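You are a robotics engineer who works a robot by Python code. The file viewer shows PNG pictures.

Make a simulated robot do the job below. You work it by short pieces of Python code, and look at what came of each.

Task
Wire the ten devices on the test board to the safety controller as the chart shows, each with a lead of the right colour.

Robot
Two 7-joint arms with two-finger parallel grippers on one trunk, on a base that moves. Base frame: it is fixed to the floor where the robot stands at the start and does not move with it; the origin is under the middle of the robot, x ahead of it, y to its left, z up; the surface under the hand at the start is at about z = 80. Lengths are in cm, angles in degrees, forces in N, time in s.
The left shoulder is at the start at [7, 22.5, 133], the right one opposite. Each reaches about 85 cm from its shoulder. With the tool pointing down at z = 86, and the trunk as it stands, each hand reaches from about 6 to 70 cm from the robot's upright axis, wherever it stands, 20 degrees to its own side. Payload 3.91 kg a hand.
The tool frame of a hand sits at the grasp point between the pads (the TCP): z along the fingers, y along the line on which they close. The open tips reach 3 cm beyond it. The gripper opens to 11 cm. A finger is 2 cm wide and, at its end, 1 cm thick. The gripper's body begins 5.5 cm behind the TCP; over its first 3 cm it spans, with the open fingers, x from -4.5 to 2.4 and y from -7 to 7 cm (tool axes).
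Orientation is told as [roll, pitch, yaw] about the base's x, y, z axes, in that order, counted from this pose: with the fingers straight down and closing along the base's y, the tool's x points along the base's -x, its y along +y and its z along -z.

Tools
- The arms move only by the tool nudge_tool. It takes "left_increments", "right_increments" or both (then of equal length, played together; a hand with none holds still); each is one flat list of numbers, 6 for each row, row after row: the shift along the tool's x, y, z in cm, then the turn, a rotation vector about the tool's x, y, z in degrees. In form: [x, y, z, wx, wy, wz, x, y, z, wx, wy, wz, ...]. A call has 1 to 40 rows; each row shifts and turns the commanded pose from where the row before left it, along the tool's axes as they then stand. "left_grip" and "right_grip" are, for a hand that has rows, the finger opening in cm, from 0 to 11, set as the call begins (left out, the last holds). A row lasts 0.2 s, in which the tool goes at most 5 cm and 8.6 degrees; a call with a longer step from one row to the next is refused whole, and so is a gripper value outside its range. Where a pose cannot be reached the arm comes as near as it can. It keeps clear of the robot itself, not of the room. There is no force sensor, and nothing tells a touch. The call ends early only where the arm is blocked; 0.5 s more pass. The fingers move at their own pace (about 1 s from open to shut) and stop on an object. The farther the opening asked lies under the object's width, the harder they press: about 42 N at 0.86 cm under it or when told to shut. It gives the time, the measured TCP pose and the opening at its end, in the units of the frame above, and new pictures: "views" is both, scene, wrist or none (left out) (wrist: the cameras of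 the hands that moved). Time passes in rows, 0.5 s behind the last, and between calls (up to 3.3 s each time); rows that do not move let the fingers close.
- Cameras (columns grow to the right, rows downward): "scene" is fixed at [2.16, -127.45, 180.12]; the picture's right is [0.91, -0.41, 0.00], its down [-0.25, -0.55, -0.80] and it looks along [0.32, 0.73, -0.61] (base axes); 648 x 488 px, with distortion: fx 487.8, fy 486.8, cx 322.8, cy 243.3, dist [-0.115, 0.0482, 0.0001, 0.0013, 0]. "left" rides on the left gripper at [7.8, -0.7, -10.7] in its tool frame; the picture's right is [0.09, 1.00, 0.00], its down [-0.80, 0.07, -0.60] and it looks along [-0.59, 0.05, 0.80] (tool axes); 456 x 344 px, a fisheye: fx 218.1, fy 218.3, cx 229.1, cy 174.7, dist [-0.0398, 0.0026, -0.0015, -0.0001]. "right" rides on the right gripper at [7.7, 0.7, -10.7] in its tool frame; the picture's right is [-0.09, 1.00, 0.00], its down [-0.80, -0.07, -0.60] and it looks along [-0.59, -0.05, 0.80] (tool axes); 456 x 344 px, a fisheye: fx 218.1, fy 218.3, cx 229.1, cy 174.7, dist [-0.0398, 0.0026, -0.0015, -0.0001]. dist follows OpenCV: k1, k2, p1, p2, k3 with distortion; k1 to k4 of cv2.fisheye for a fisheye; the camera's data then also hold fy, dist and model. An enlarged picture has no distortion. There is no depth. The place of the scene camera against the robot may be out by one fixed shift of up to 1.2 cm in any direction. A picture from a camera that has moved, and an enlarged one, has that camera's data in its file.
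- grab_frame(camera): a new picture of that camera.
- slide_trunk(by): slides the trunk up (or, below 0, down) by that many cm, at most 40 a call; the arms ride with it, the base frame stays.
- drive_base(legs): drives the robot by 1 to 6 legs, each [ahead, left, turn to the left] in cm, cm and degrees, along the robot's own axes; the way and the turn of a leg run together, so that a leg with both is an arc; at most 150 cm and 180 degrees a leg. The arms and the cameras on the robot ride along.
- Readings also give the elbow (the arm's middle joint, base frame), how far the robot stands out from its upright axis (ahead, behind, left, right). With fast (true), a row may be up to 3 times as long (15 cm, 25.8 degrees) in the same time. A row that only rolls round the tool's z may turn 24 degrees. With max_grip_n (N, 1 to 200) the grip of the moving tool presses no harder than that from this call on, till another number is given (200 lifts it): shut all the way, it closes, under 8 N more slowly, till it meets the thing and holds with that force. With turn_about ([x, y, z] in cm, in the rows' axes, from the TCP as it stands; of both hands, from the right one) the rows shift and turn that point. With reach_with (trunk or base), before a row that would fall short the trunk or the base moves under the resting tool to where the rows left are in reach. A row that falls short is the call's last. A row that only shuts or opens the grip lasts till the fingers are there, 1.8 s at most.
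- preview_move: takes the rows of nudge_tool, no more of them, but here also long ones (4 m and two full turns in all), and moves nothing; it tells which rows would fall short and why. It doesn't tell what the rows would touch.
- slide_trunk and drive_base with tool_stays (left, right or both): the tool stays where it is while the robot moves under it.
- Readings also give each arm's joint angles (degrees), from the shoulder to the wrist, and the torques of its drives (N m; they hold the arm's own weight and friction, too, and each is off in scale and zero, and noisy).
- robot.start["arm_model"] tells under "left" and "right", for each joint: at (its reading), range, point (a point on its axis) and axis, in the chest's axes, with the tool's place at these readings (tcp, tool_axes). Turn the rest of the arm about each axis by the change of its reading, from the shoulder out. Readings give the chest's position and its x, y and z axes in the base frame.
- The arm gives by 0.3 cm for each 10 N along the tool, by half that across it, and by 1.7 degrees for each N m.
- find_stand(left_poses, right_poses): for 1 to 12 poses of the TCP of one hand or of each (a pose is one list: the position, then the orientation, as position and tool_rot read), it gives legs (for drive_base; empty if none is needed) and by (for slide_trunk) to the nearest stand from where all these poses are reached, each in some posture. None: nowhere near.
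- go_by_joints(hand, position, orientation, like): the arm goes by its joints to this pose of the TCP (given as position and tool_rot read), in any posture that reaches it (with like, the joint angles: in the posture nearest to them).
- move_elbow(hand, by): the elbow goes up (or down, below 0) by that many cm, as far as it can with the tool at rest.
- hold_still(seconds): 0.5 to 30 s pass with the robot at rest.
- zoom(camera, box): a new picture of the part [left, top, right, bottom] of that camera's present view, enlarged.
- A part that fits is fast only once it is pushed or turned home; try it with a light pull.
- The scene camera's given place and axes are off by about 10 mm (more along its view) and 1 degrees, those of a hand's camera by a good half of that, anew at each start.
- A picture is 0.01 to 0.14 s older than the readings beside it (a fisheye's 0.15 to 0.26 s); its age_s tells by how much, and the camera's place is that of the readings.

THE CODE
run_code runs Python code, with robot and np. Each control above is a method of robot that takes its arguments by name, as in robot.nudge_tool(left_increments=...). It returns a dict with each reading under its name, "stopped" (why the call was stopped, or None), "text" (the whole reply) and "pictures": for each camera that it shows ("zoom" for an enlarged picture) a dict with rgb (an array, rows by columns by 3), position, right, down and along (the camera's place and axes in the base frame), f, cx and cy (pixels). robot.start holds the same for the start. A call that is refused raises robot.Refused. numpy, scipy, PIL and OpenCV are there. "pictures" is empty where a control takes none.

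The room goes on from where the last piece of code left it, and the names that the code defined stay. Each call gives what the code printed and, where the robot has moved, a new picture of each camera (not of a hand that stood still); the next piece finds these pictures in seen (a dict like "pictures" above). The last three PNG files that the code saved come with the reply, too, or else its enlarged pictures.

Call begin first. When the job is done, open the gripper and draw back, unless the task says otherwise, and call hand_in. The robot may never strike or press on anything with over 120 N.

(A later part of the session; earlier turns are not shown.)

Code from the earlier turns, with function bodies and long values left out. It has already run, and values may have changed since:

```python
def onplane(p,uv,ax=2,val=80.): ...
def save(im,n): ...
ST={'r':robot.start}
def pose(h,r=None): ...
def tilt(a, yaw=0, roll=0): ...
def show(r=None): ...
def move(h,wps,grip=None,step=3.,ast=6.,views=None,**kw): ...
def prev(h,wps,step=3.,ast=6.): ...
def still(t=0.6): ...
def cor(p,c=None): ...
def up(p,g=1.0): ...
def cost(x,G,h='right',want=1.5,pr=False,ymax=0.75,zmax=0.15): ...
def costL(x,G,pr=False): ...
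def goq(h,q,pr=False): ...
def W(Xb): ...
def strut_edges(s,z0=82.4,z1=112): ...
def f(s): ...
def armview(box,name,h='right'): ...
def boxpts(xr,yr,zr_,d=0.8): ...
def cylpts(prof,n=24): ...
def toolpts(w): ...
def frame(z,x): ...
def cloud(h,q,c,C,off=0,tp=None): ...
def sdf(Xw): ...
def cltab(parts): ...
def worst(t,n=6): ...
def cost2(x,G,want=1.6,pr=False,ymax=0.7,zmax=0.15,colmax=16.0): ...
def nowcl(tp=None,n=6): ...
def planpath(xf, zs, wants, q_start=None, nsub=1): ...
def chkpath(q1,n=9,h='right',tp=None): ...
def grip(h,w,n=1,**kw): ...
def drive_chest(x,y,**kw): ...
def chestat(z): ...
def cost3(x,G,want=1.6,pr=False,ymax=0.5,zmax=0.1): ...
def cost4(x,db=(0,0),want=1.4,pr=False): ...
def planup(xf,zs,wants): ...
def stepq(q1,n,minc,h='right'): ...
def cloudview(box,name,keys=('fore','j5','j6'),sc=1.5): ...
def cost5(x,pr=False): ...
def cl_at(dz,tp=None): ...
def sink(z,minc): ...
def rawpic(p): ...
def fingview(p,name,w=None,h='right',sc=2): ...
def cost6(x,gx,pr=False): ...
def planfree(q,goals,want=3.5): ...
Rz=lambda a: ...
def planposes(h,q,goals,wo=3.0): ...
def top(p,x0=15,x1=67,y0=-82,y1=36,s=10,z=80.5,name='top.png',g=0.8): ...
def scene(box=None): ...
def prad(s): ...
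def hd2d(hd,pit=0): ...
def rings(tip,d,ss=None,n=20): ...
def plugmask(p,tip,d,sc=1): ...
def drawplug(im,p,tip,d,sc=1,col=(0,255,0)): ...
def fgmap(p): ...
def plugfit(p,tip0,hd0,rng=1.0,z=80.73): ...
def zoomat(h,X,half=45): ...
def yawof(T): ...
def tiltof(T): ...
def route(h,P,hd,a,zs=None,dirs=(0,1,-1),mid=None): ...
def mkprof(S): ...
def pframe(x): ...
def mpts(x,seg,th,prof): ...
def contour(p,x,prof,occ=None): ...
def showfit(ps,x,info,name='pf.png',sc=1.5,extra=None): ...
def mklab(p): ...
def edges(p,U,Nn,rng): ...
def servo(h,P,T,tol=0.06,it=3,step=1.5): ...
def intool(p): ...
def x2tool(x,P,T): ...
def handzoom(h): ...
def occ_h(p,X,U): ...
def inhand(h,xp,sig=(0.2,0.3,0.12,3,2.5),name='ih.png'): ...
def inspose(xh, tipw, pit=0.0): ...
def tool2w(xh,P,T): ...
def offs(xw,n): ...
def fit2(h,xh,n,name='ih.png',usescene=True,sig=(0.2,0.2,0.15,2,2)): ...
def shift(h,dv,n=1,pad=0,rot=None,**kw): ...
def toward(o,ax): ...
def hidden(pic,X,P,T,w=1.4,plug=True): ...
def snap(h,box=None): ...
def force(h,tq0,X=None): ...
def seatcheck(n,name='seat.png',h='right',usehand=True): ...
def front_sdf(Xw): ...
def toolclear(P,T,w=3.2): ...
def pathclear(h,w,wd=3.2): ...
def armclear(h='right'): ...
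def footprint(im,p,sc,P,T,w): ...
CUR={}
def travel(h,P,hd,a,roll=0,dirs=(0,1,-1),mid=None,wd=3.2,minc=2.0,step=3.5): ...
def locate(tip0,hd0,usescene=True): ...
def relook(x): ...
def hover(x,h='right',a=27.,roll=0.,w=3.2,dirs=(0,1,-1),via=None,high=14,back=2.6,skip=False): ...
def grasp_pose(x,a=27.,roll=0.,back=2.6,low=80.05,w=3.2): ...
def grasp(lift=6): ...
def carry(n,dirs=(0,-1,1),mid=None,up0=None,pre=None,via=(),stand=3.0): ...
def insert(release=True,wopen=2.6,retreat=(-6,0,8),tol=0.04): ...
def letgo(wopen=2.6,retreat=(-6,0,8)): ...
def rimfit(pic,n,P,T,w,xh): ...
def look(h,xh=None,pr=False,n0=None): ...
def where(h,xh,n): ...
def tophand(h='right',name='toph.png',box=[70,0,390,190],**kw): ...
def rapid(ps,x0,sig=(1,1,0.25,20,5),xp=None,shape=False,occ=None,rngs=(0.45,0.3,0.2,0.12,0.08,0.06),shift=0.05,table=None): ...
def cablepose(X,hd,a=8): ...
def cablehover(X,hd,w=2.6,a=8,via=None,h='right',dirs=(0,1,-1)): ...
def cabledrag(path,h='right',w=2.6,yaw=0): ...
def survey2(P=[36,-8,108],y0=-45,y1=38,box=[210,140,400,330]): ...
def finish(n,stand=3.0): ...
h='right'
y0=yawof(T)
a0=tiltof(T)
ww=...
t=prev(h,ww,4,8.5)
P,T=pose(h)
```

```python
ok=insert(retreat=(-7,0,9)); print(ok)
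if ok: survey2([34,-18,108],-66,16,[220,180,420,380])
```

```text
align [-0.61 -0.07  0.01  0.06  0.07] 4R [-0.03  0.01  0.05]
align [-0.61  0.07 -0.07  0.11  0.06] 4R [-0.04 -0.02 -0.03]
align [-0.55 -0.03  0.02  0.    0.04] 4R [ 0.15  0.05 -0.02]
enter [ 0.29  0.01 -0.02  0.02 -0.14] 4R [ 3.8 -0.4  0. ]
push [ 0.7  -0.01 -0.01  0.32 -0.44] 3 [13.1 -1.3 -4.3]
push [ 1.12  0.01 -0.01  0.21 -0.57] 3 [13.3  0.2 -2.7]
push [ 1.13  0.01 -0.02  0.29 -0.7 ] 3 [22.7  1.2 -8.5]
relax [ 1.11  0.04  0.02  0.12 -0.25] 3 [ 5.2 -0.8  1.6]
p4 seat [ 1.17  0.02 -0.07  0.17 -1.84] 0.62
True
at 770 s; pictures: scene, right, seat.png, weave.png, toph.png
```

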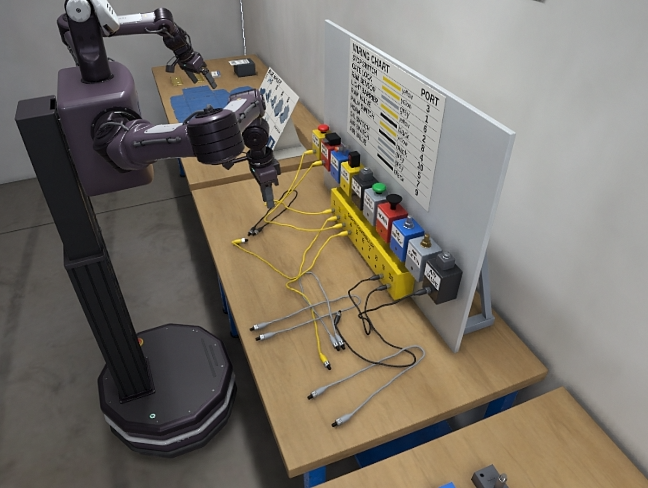

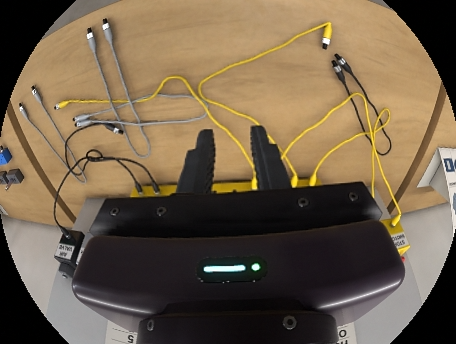

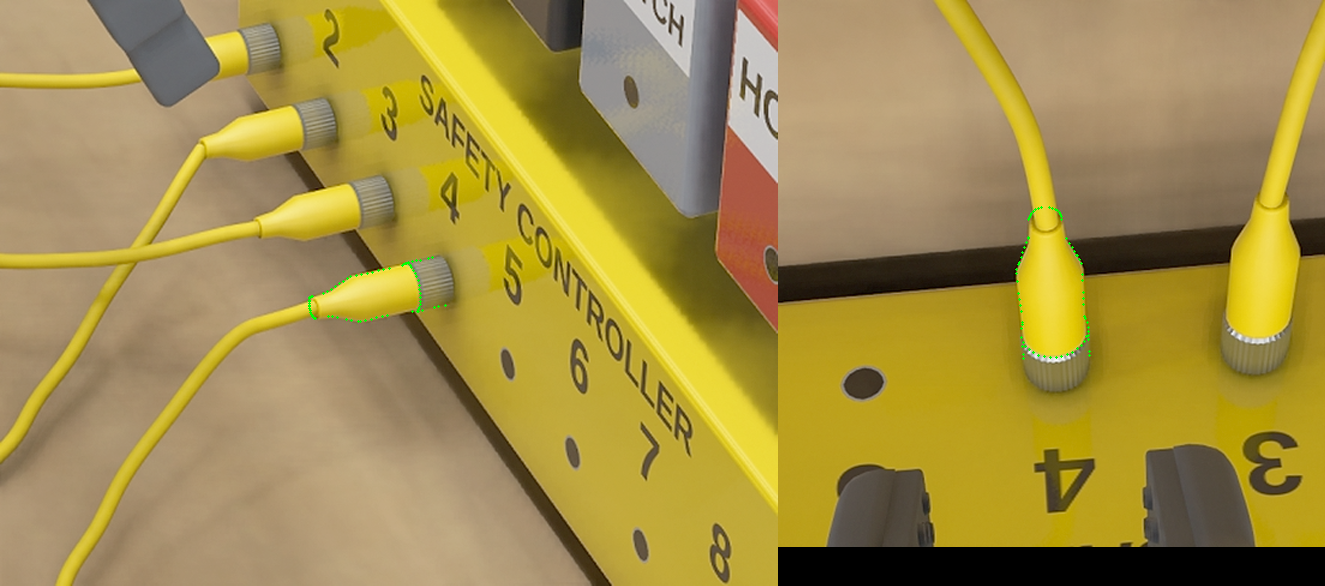

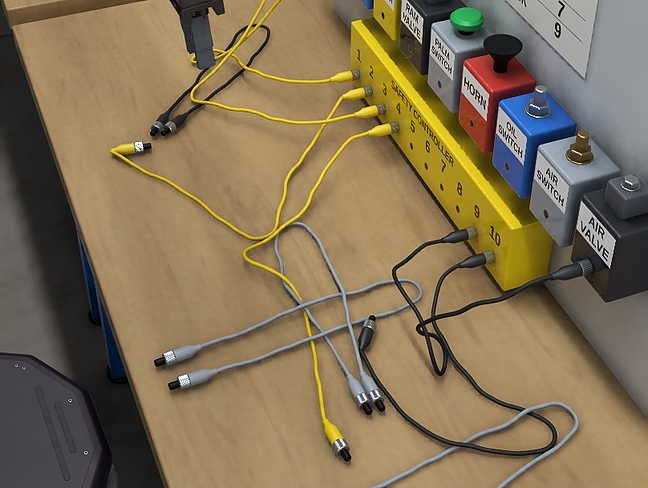

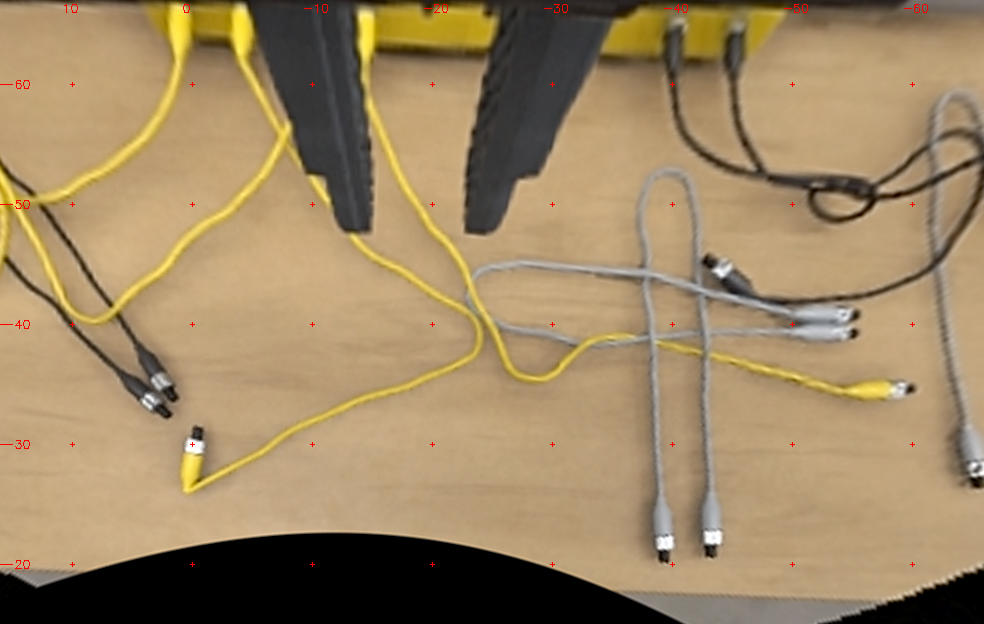

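```python
save(up(zoomat('scene',[42,-44,80.5],42)),'z1.png'); save(up(zoomat('scene',[50,-60,80.5],52)),'z2.png'); save(up(zoomat('scene',[40,-28,80.5],42)),'z3.png')
```

```text
at 770 s; pictures: z1.png, z2.png, z3.png
```

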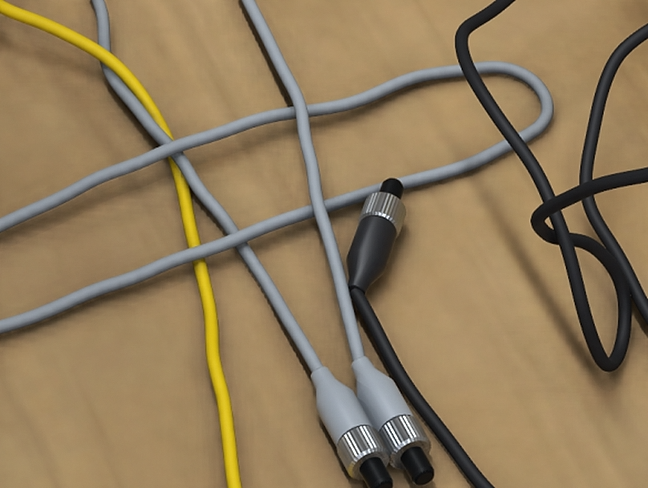

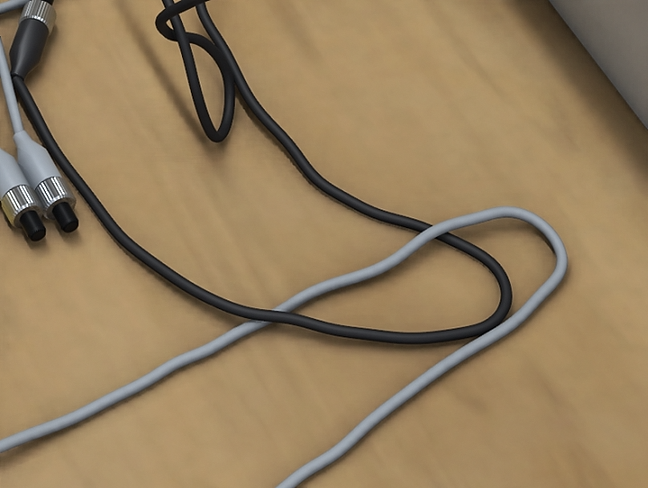

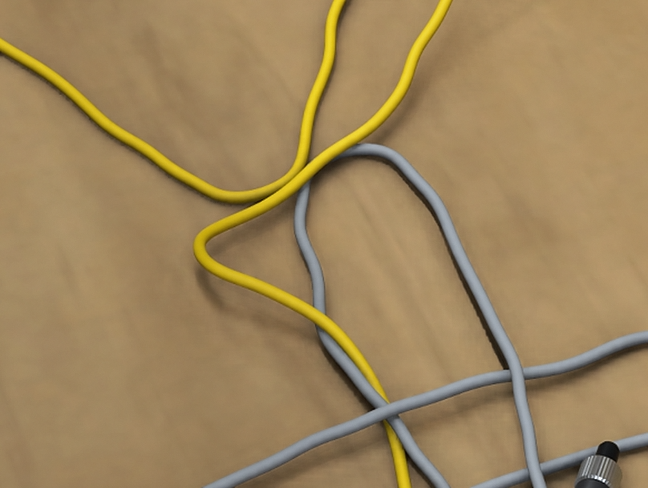

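```python
drive_chest(-7,-8)
SC=scene(); print([onplane(SC,px,2,80.6) for px in []])
p=cablehover([43.7,-40.2],78,w=2.4,via=[40,-40,98])
```

```text
[]
{'body/plugs': 8.36, 'body/table': 8.96}
at 776 s; pictures: scene, right, left, hover.png
```

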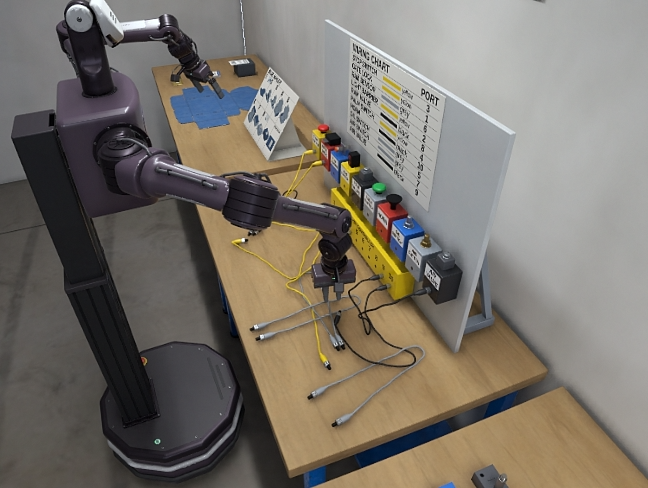

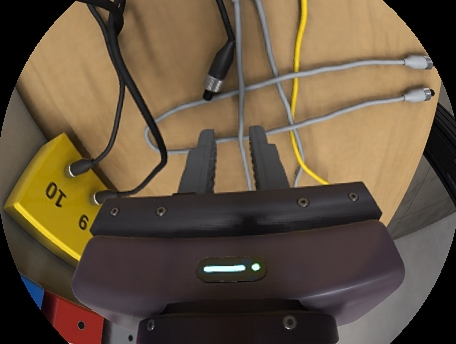

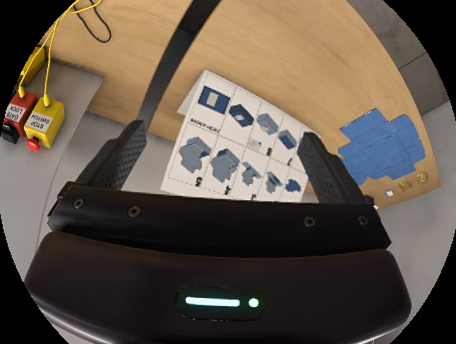

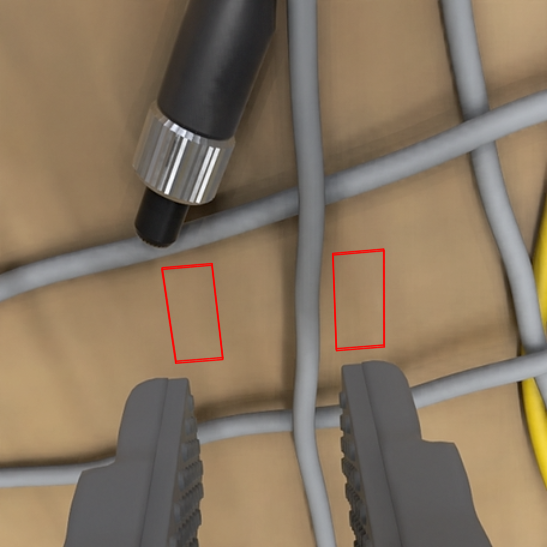

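```python
CUR['Pc']=CUR['Pc']+0.45*hd2d(168)+0.4*hd2d(78)
cabledrag([[0,0,3],[-1,1,11],[-8,2,11],[-10,0,6],[-10,-1.5,0.9]],w=2.4,yaw=-35)
survey2([34,-36,108],-82,0,[240,250,450,440])
```

```text
at [-0.02  0.21 -0.01] [ 0.2 -0.3 -1.5]
w 0.42
w 0.42 F [-1.8  3.1 -3.8]
at 792 s; pictures: scene, right, weave.png, toph.png
```

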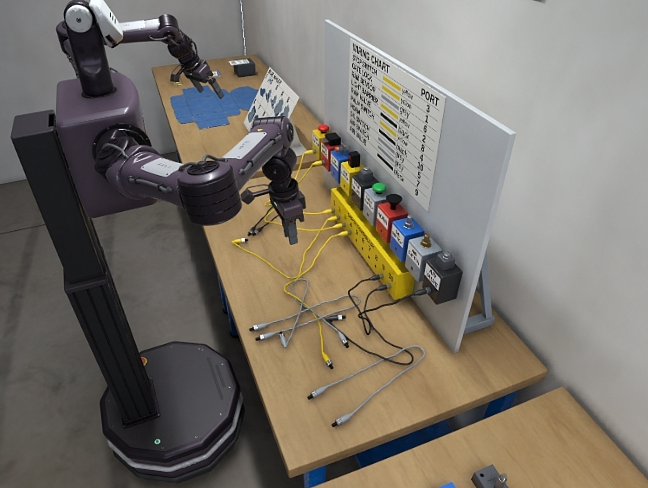

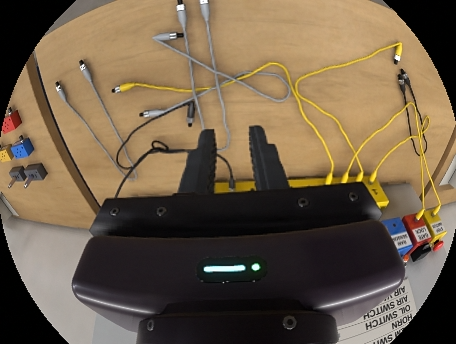

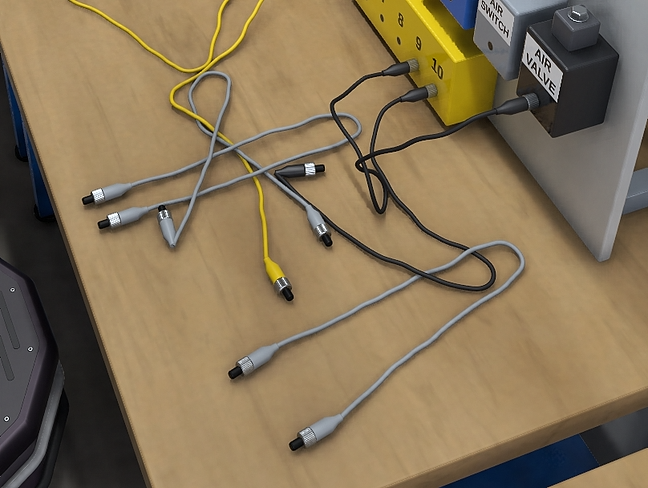

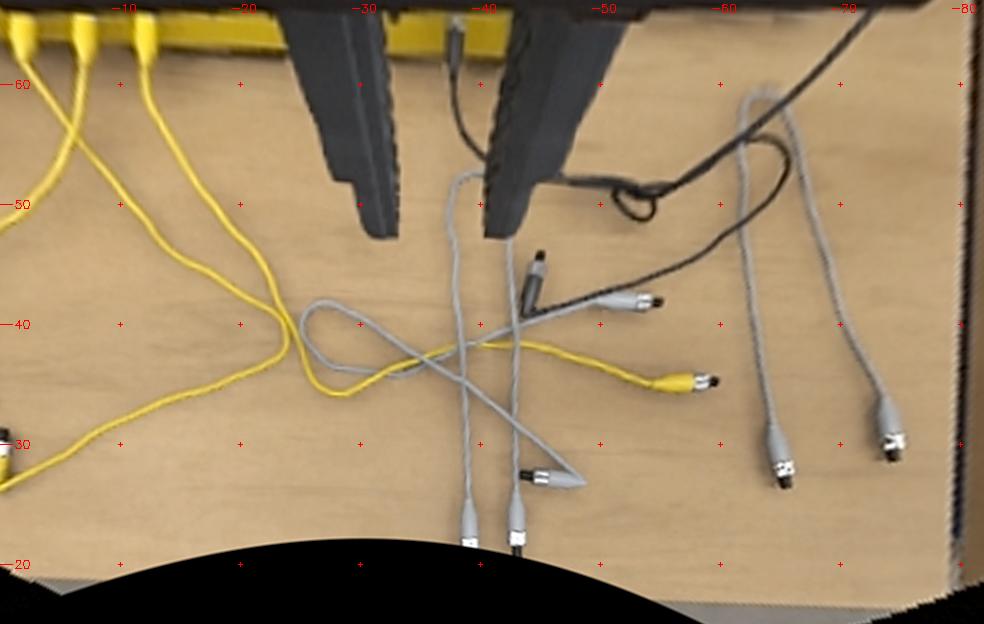

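```python
x=locate([27.3,-43.3],86); x=hover(x,a=28,roll=0,w=2.2,via=[30,-48,98])
```

```text
scene fit [ 27.49 -43.38  80.7   83.     0.37] 0.82 0.89
grasp clearance {'body/table': 7.03, 'j6/table': 16.21, 'body/plugs': 24.99}
arm {'j6/table': 21.32, 'j6/plugs': 26.68} [94.1, 89.2, -131.0, 100.0, -45.4, 20.7, 17.4]
hover fit [ 27.35 -43.35  80.73  82.6   -0.12] 0.87
at 798 s; pictures: scene, right, hover.png
```

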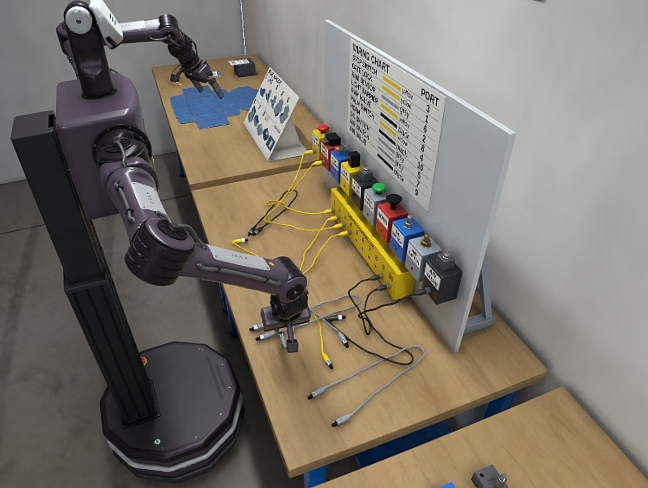

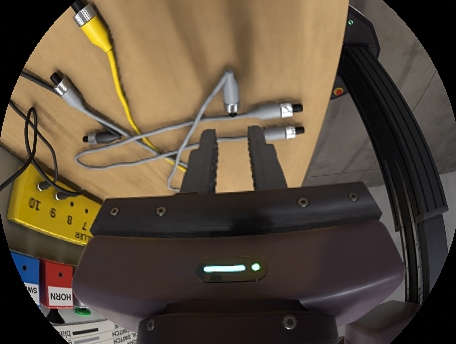

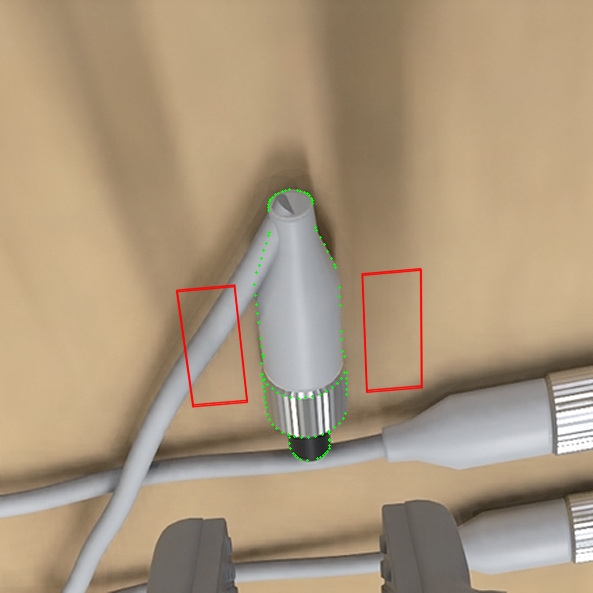

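```python
Pg,Tg=grasp_pose(x,28,0,w=2.2,back=2.6); d=hd2d(x[3]); l=hd2d(x[3]+90)
A=Pg-2.2*d+2.6*l+[0,0,0.1]
move(h,[(A+[0,0,4],Tg)],grip=0.3); still(0.7)
tq=np.array(ST['r'][h+'_joint torques'])
move(h,[(A,Tg),(A-2.5*l,Tg),(A-5.2*l+0.8*d,Tg)],step=0.8); print(force(h,tq))
move(h,[(A-4.6*l+0.8*d,Tg),(A-4.6*l+0.8*d+[0,0,7],Tg)],step=1.5); still(0.8)
save(up(zoomat('right',[29,-46,80.6],70)),'z1.png')
```

```text
[-0.6 -1.7 -2.2]
at 805 s; pictures: scene, right, z1.png
```

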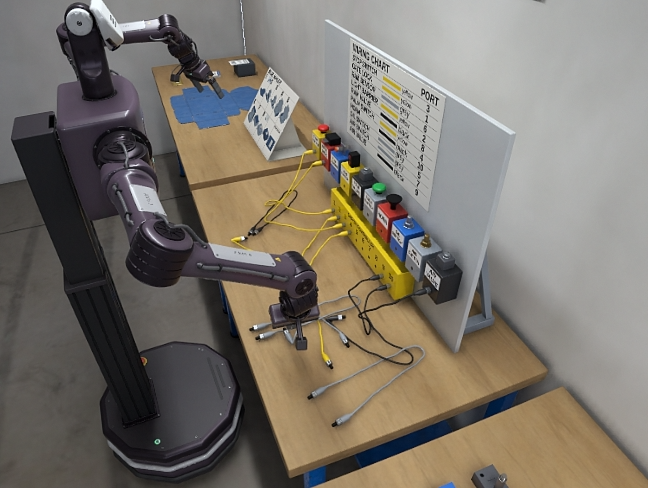

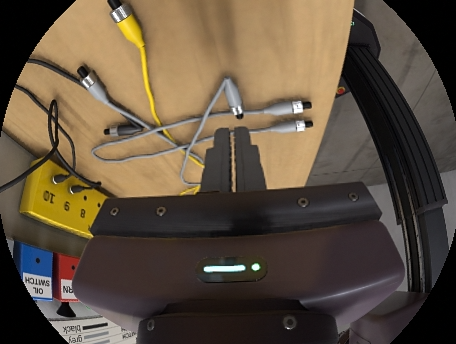

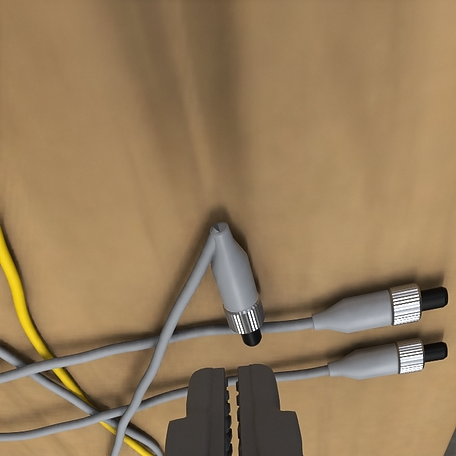

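```python
move(h,[(np.array([30,-47,93.]),tilt(10,70))],grip=2.2); still(0.8)
p=zoomat('right',[33,-42,80.5],75); top(p,20,46,-58,-28,28,name='toph.png')
```

```text
at 807 s; pictures: scene, right, toph.png
```

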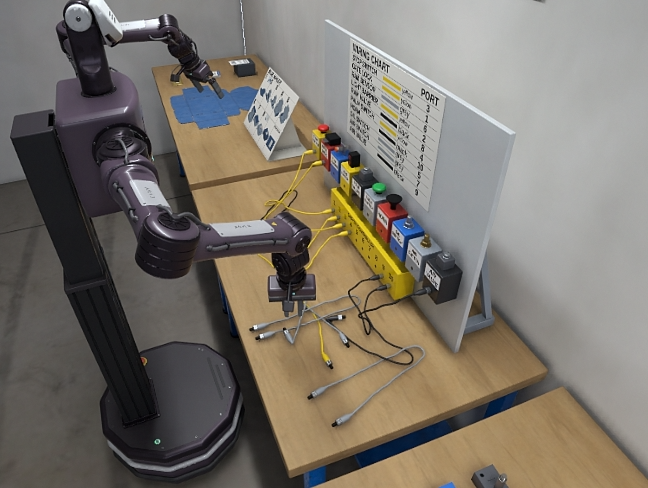

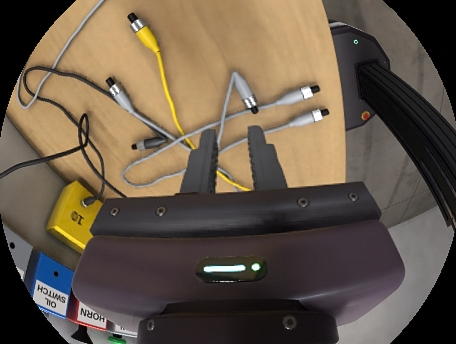

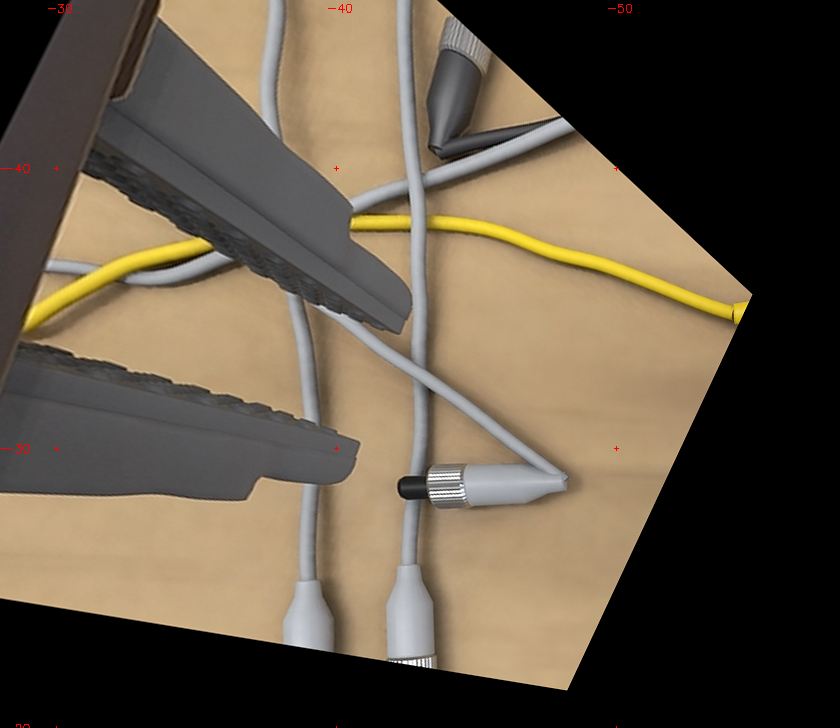

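```python
p=cablehover([33.7,-41.0],82,w=2.8,via=[32,-43,93])
```

```text
{'body/table': 8.96, 'body/plugs': 17.41}
at 811 s; pictures: scene, right, hover.png
```

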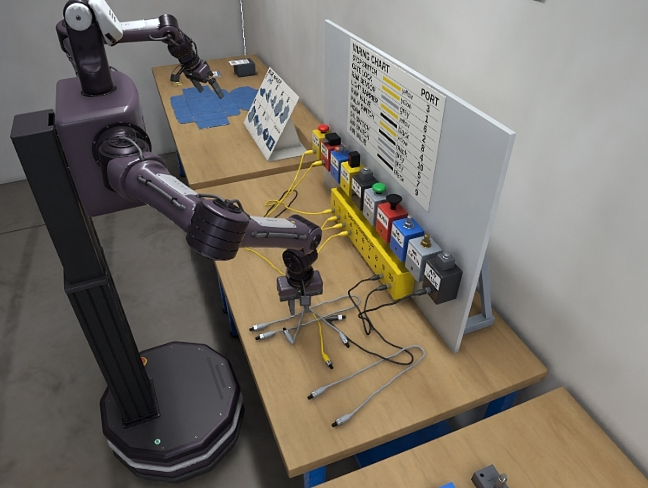

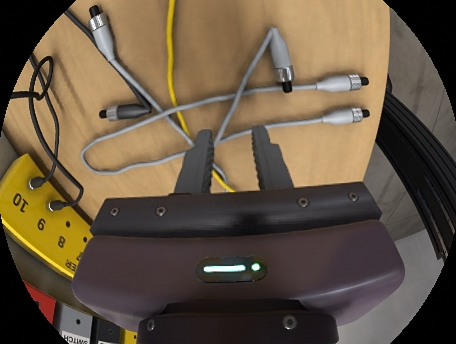

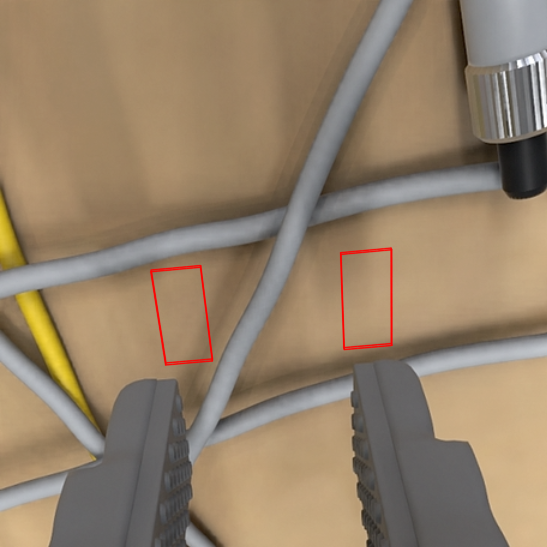

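```python
Pc=CUR['Pc']-0.3*hd2d(172)+0.1*hd2d(82); Tc=CUR['Tc']; tq=np.array(ST['r'][h+'_joint torques'])
move(h,[(Pc+[0,0,1],Tc)],step=1.5); move(h,[(Pc,Tc)],step=0.5); print('at',pose(h)[0]-Pc,force(h,tq))
r=grip(h,0.0,max_grip_n=15); print('w',r[h+'_width'])
T2=Rz(-22)@Tc
move(h,[(Pc+[0,0,4],Rz(-10)@Tc),(Pc+[0,0,10],T2),(Pc+[-4,-6,10],T2)],step=1.2); still(1.0)
save(up(zoomat('scene',[28,-50,84],50)),'z1.png')
```

```text
at [ 0.11 -0.14  0.11] [-0.4 -1.2  1.9]
w 0.33
at 820 s; pictures: scene, right, z1.png
```

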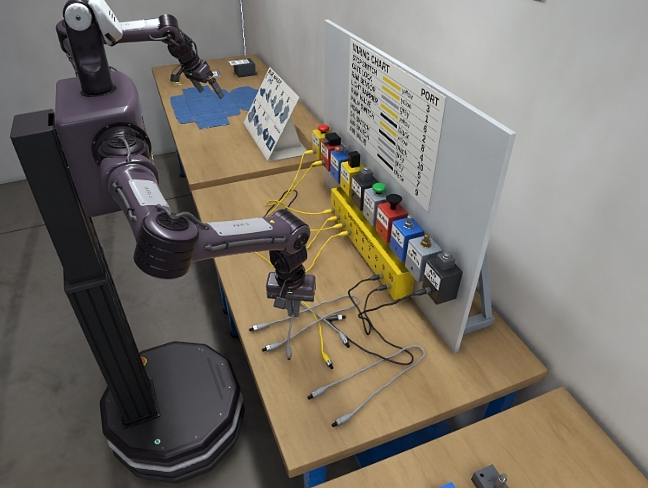

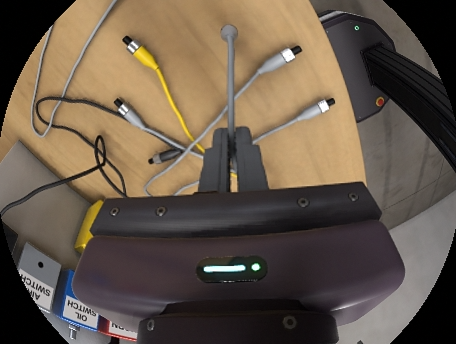

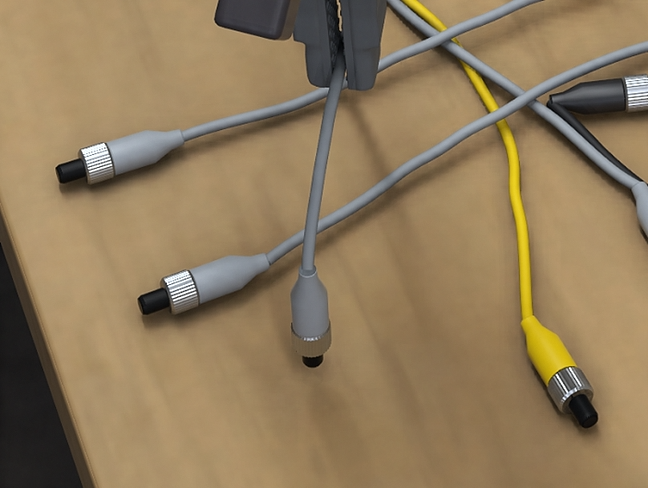

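```python
P,T=pose(h); z0=Pc[2]
move(h,[(np.array([30.5,-47.5,z0+8]),Rz(-6)@T),(np.array([32.5,-47,z0+5.5]),Rz(-12)@T),(np.array([34.3,-46,z0+3]),Rz(-18)@T),(np.array([35.0,-45.6,z0+1.1]),Rz(-18)@T)],step=0.9); still(0.6)
grip(h,2.4,max_grip_n=200); P,T=pose(h); move(h,[(P+[0,0,4],T),(P+[0,0,13],T)]); still(0.8)
save(up(zoomat('scene',[30,-48,81],60)),'z1.png'); top(cor(snap('right')),15,55,-70,-20,18,name='toph.png')
```

```text
at 828 s; pictures: scene, right, z1.png, toph.png
```

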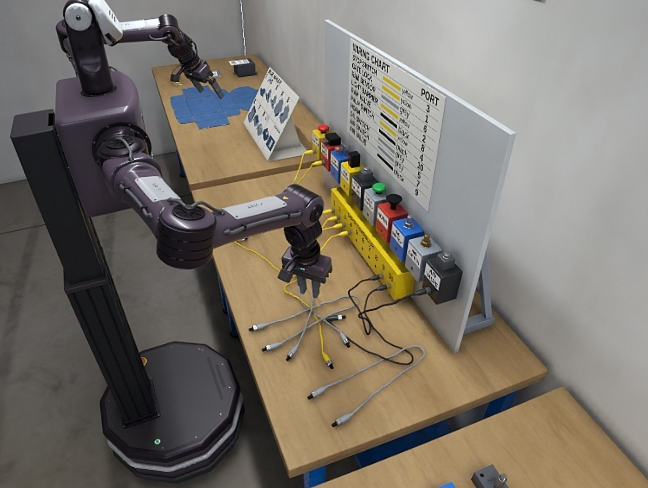

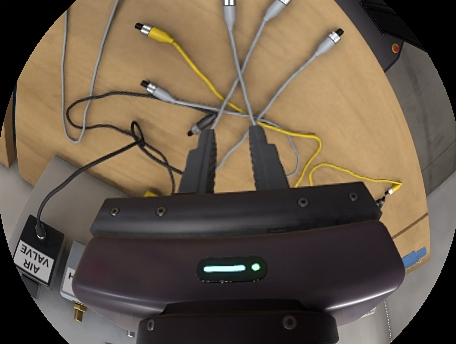

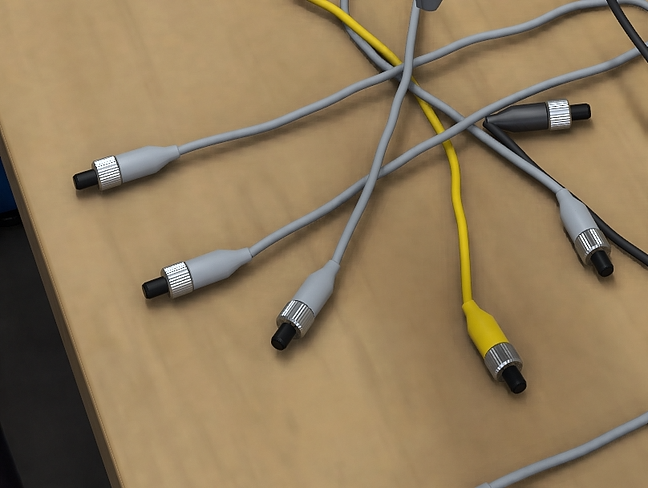

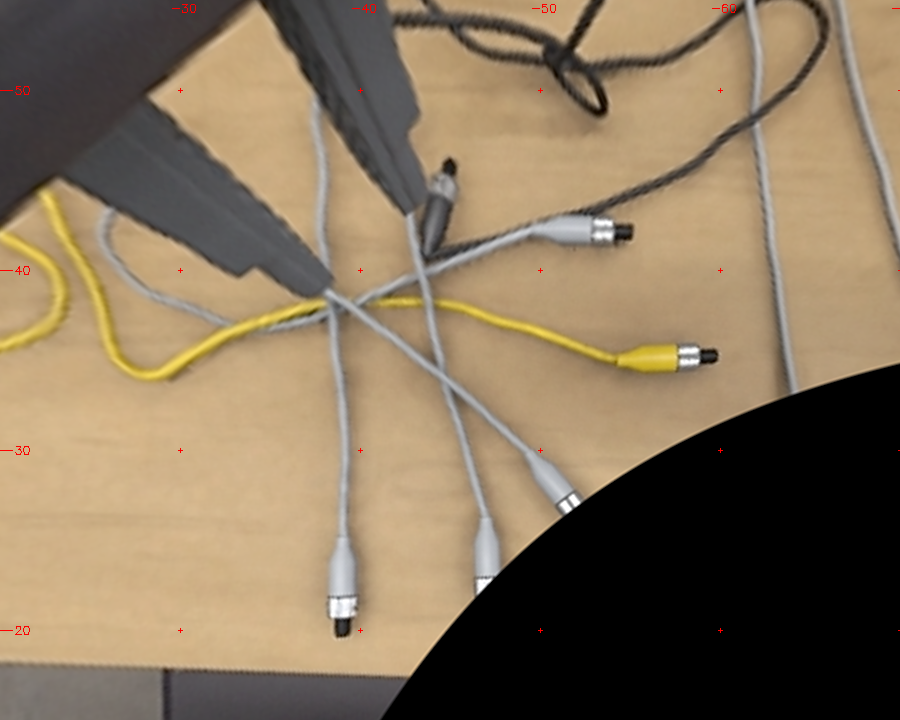

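```python
x=locate([25.4,-52.7],-143); x=hover(x,a=28,roll=0,w=2.8,via=[30,-50,98])
```

```text
scene fit [  25.73  -52.92   80.69 -140.93   -0.29] 0.95 0.91
grasp clearance {'body/table': 7.03, 'body/plugs': 15.15, 'j6/table': 16.21}
arm {'j5/dev': 18.44, 'j6/table': 20.72} [96.2, 49.9, -139.9, 89.7, -73.0, 4.3, -90.9]
hover fit [  25.88  -52.81   80.72 -141.15   -0.25] 0.82
at 835 s; pictures: scene, right, hover.png
```

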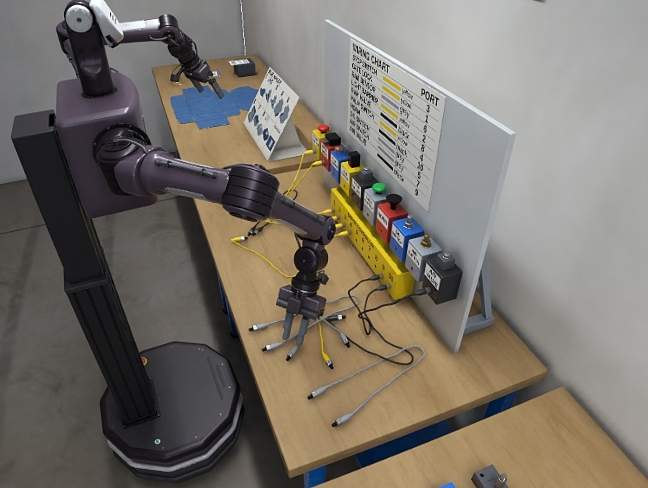

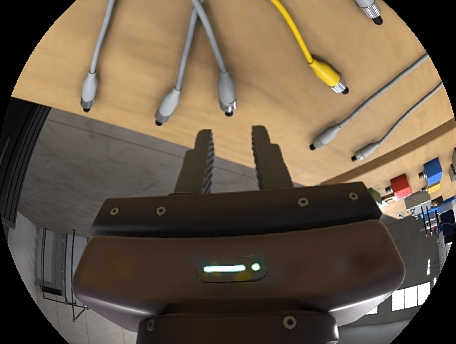

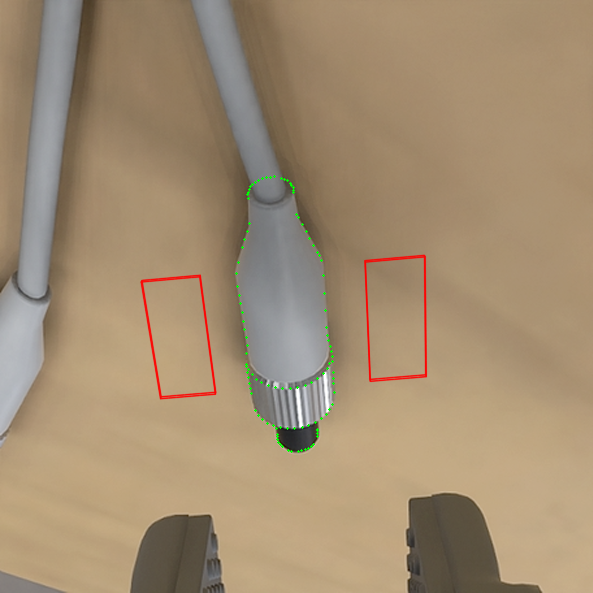

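```python
if grasp(5):
    P,T=pose(h); move(h,[(np.array([30,-48,97.]),T)],step=2); drive_chest(-7,-2,tool_stays='right')
    carry('p5',up0=[32,-44,100],pre=[48,-19.5,91],mid=[37,-32,105],dirs=(-1,))
```

```text
h0 0.28 F down [-0.5 -0.4 -1.1] width 1.33 1.32 prior [ 4.09  0.03 -2.25  0.3   1.56] inhand [ 4.12 -0.03 -2.31 -0.59  0.82] 0.9
arm {'j6/dev': 12.17, 'j5/dev': 13.24} [78.5, 30.5, -113.6, 75.3, -38.1, -23.7, 133.1] w 1.32
holes 3 e [-0.08 -0.05 -0.01  0.03 -0.04  0.03] inl 0.85 inhand [ 4.31  0.03 -2.4   0.52  1.67] off [-2.62  0.09 -0.06  1.34  0.98]
at 856 s; pictures: scene, right, left, ih.png, pre.png
```

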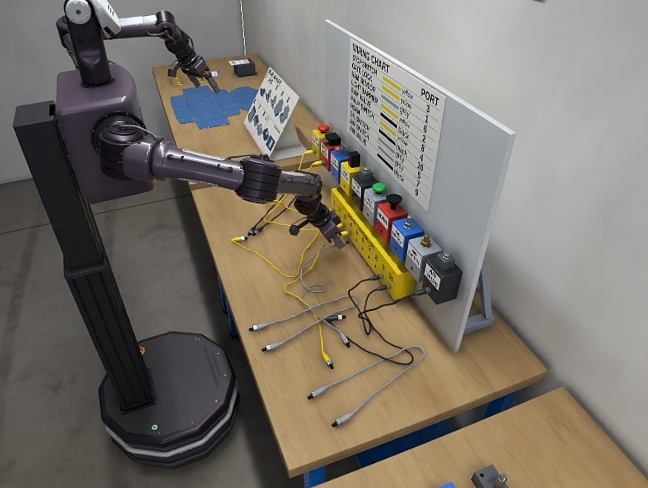

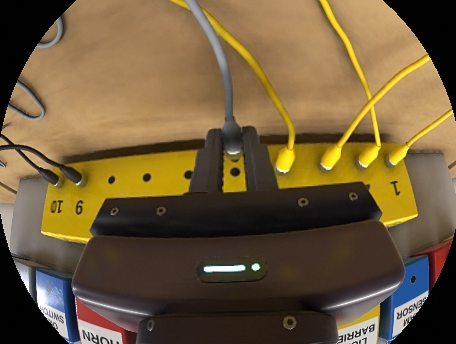

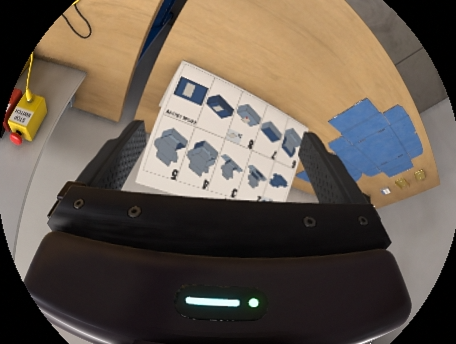

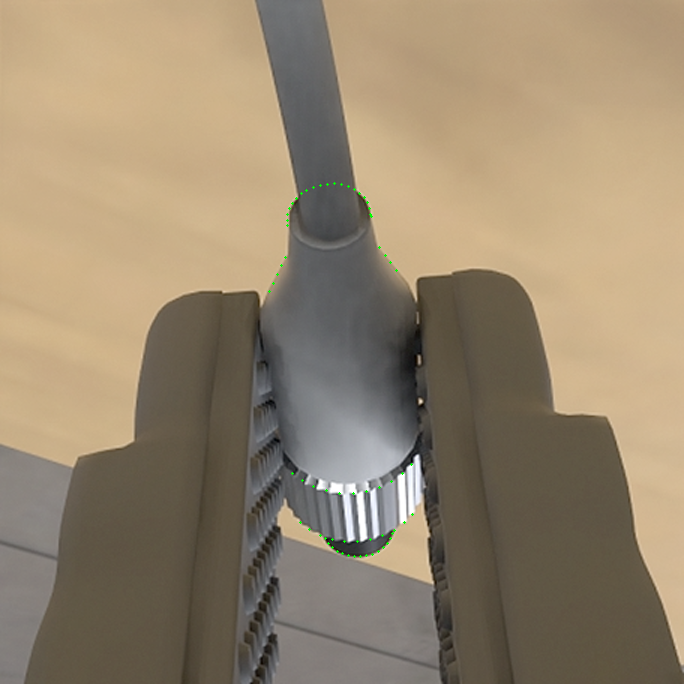

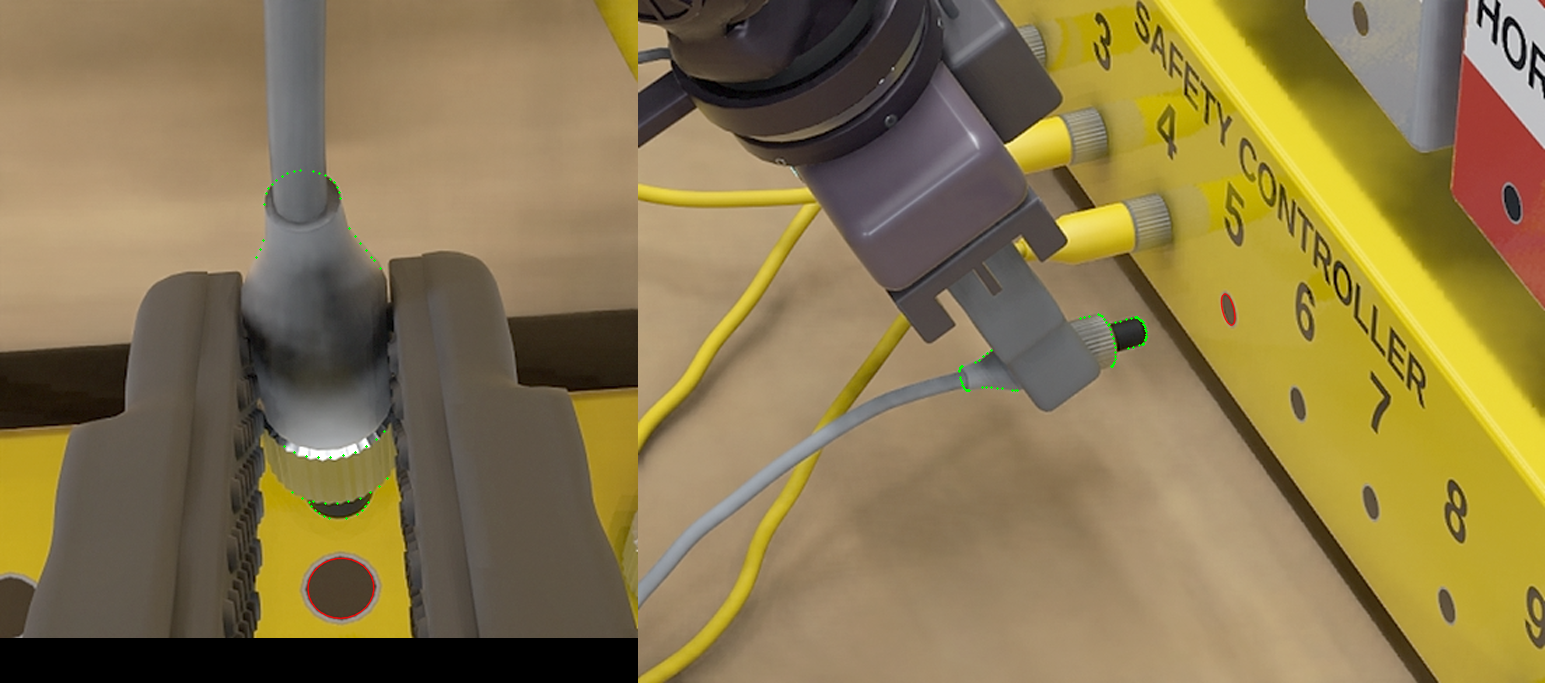

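```python
ok=insert(retreat=(-7,0,9)); print(ok)
if ok: survey2([33,-26,108],-72,10,[230,200,430,400])
```

```text
align [-0.57 -0.15 -0.07 -0.26 -0.07] 4R [ 0.01  0.04 -0.03]
align [-0.65  0.01  0.04 -0.21 -0.15] 4R [ 0.08  0.05 -0.03]
align [-0.69  0.06 -0.03 -0.24 -0.14] 4R [ 0.   -0.1   0.05]
align [-0.65 -0.04 -0.01 -0.22 -0.18] 4R [-0.12  0.    0.03]
enter [ 0.28  0.   -0.01 -0.09 -0.36] 2 [ 4.1 -0.9 -1.4]
push [ 0.68 -0.01 -0.02  0.02 -0.58] 3 [13.3 -0.6 -6.1]
push [ 1.09  0.03  0.02  0.01 -0.5 ] 3 [13.2 -0.6 -5.4]
push [ 1.13  0.01 -0.02  0.07 -0.7 ] 3 [ 23.8  -0.1 -11.6]
relax [ 1.16 -0.01 -0.05 -0.04 -0.17] 3 [ 3.  -2.1 -2.5]
p5 seat [ 1.12 -0.05  0.05 -0.35 -0.1 ] 0.89
True
at 876 s; pictures: scene, right, seat.png, weave.png, toph.png
```

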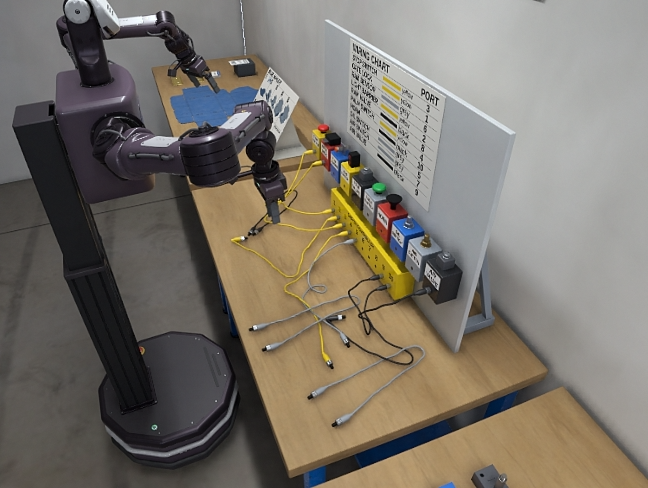

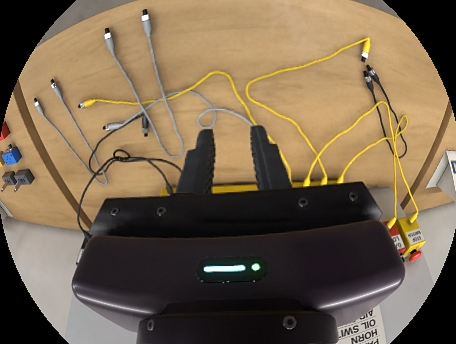

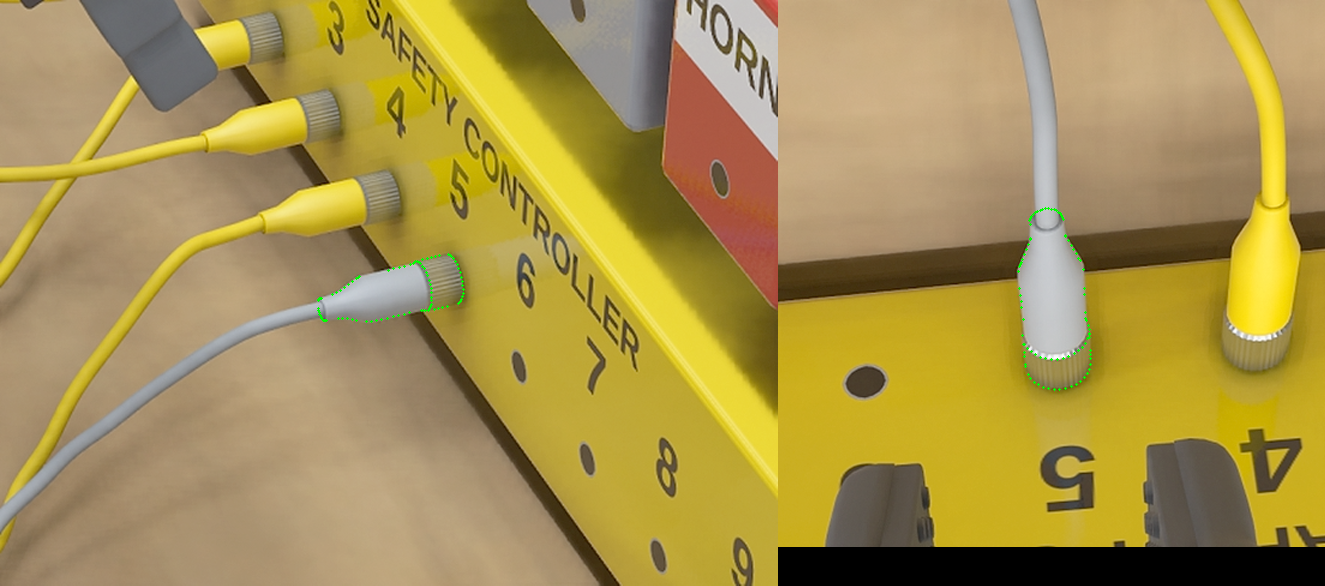

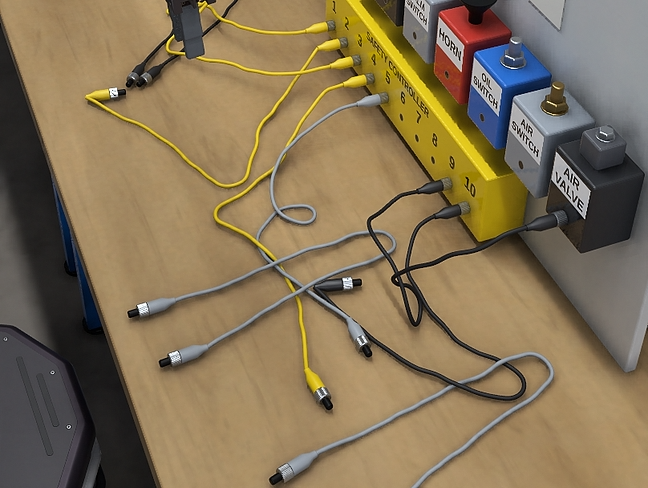

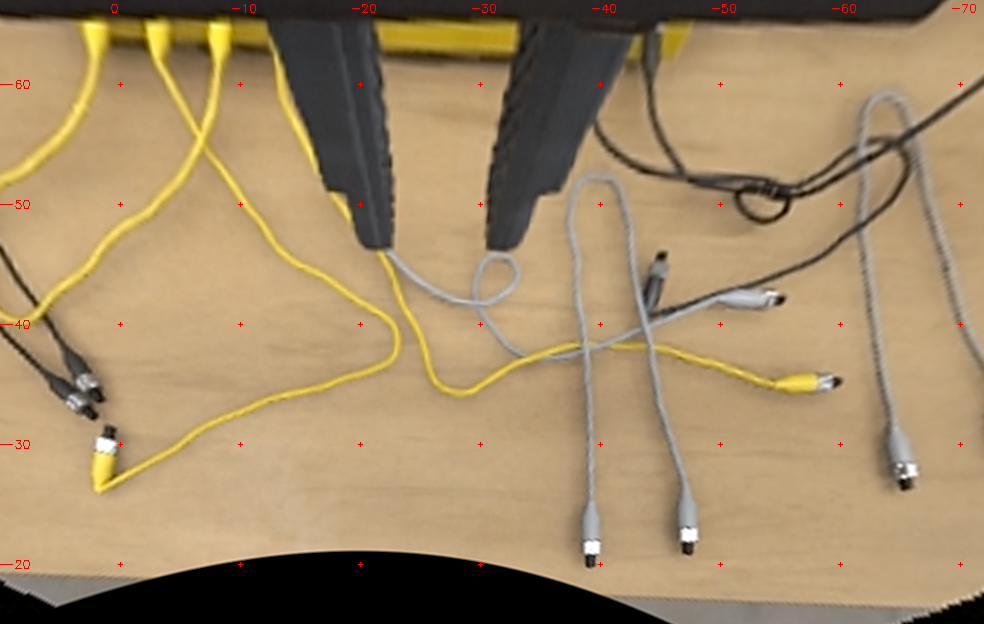

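```python
x=locate([19.7,-39.2],180); x=hover(x,a=28,roll=0,w=3.0,via=[26,-39,98])
```

```text
scene fit [ 19.89 -39.24  80.66 178.99  -1.36] 0.97 0.91
grasp clearance {'body/table': 7.03, 'j6/table': 16.21, 'body/plugs': 17.91}
arm {'j6/table': 21.09, 'j5/dev': 21.66} [93.9, 58.5, -134.7, 95.9, -71.3, 14.8, -55.2]
hover fit [ 19.95 -39.15  80.76 179.47   0.31] 0.83
at 885 s; pictures: scene, right, hover.png
```

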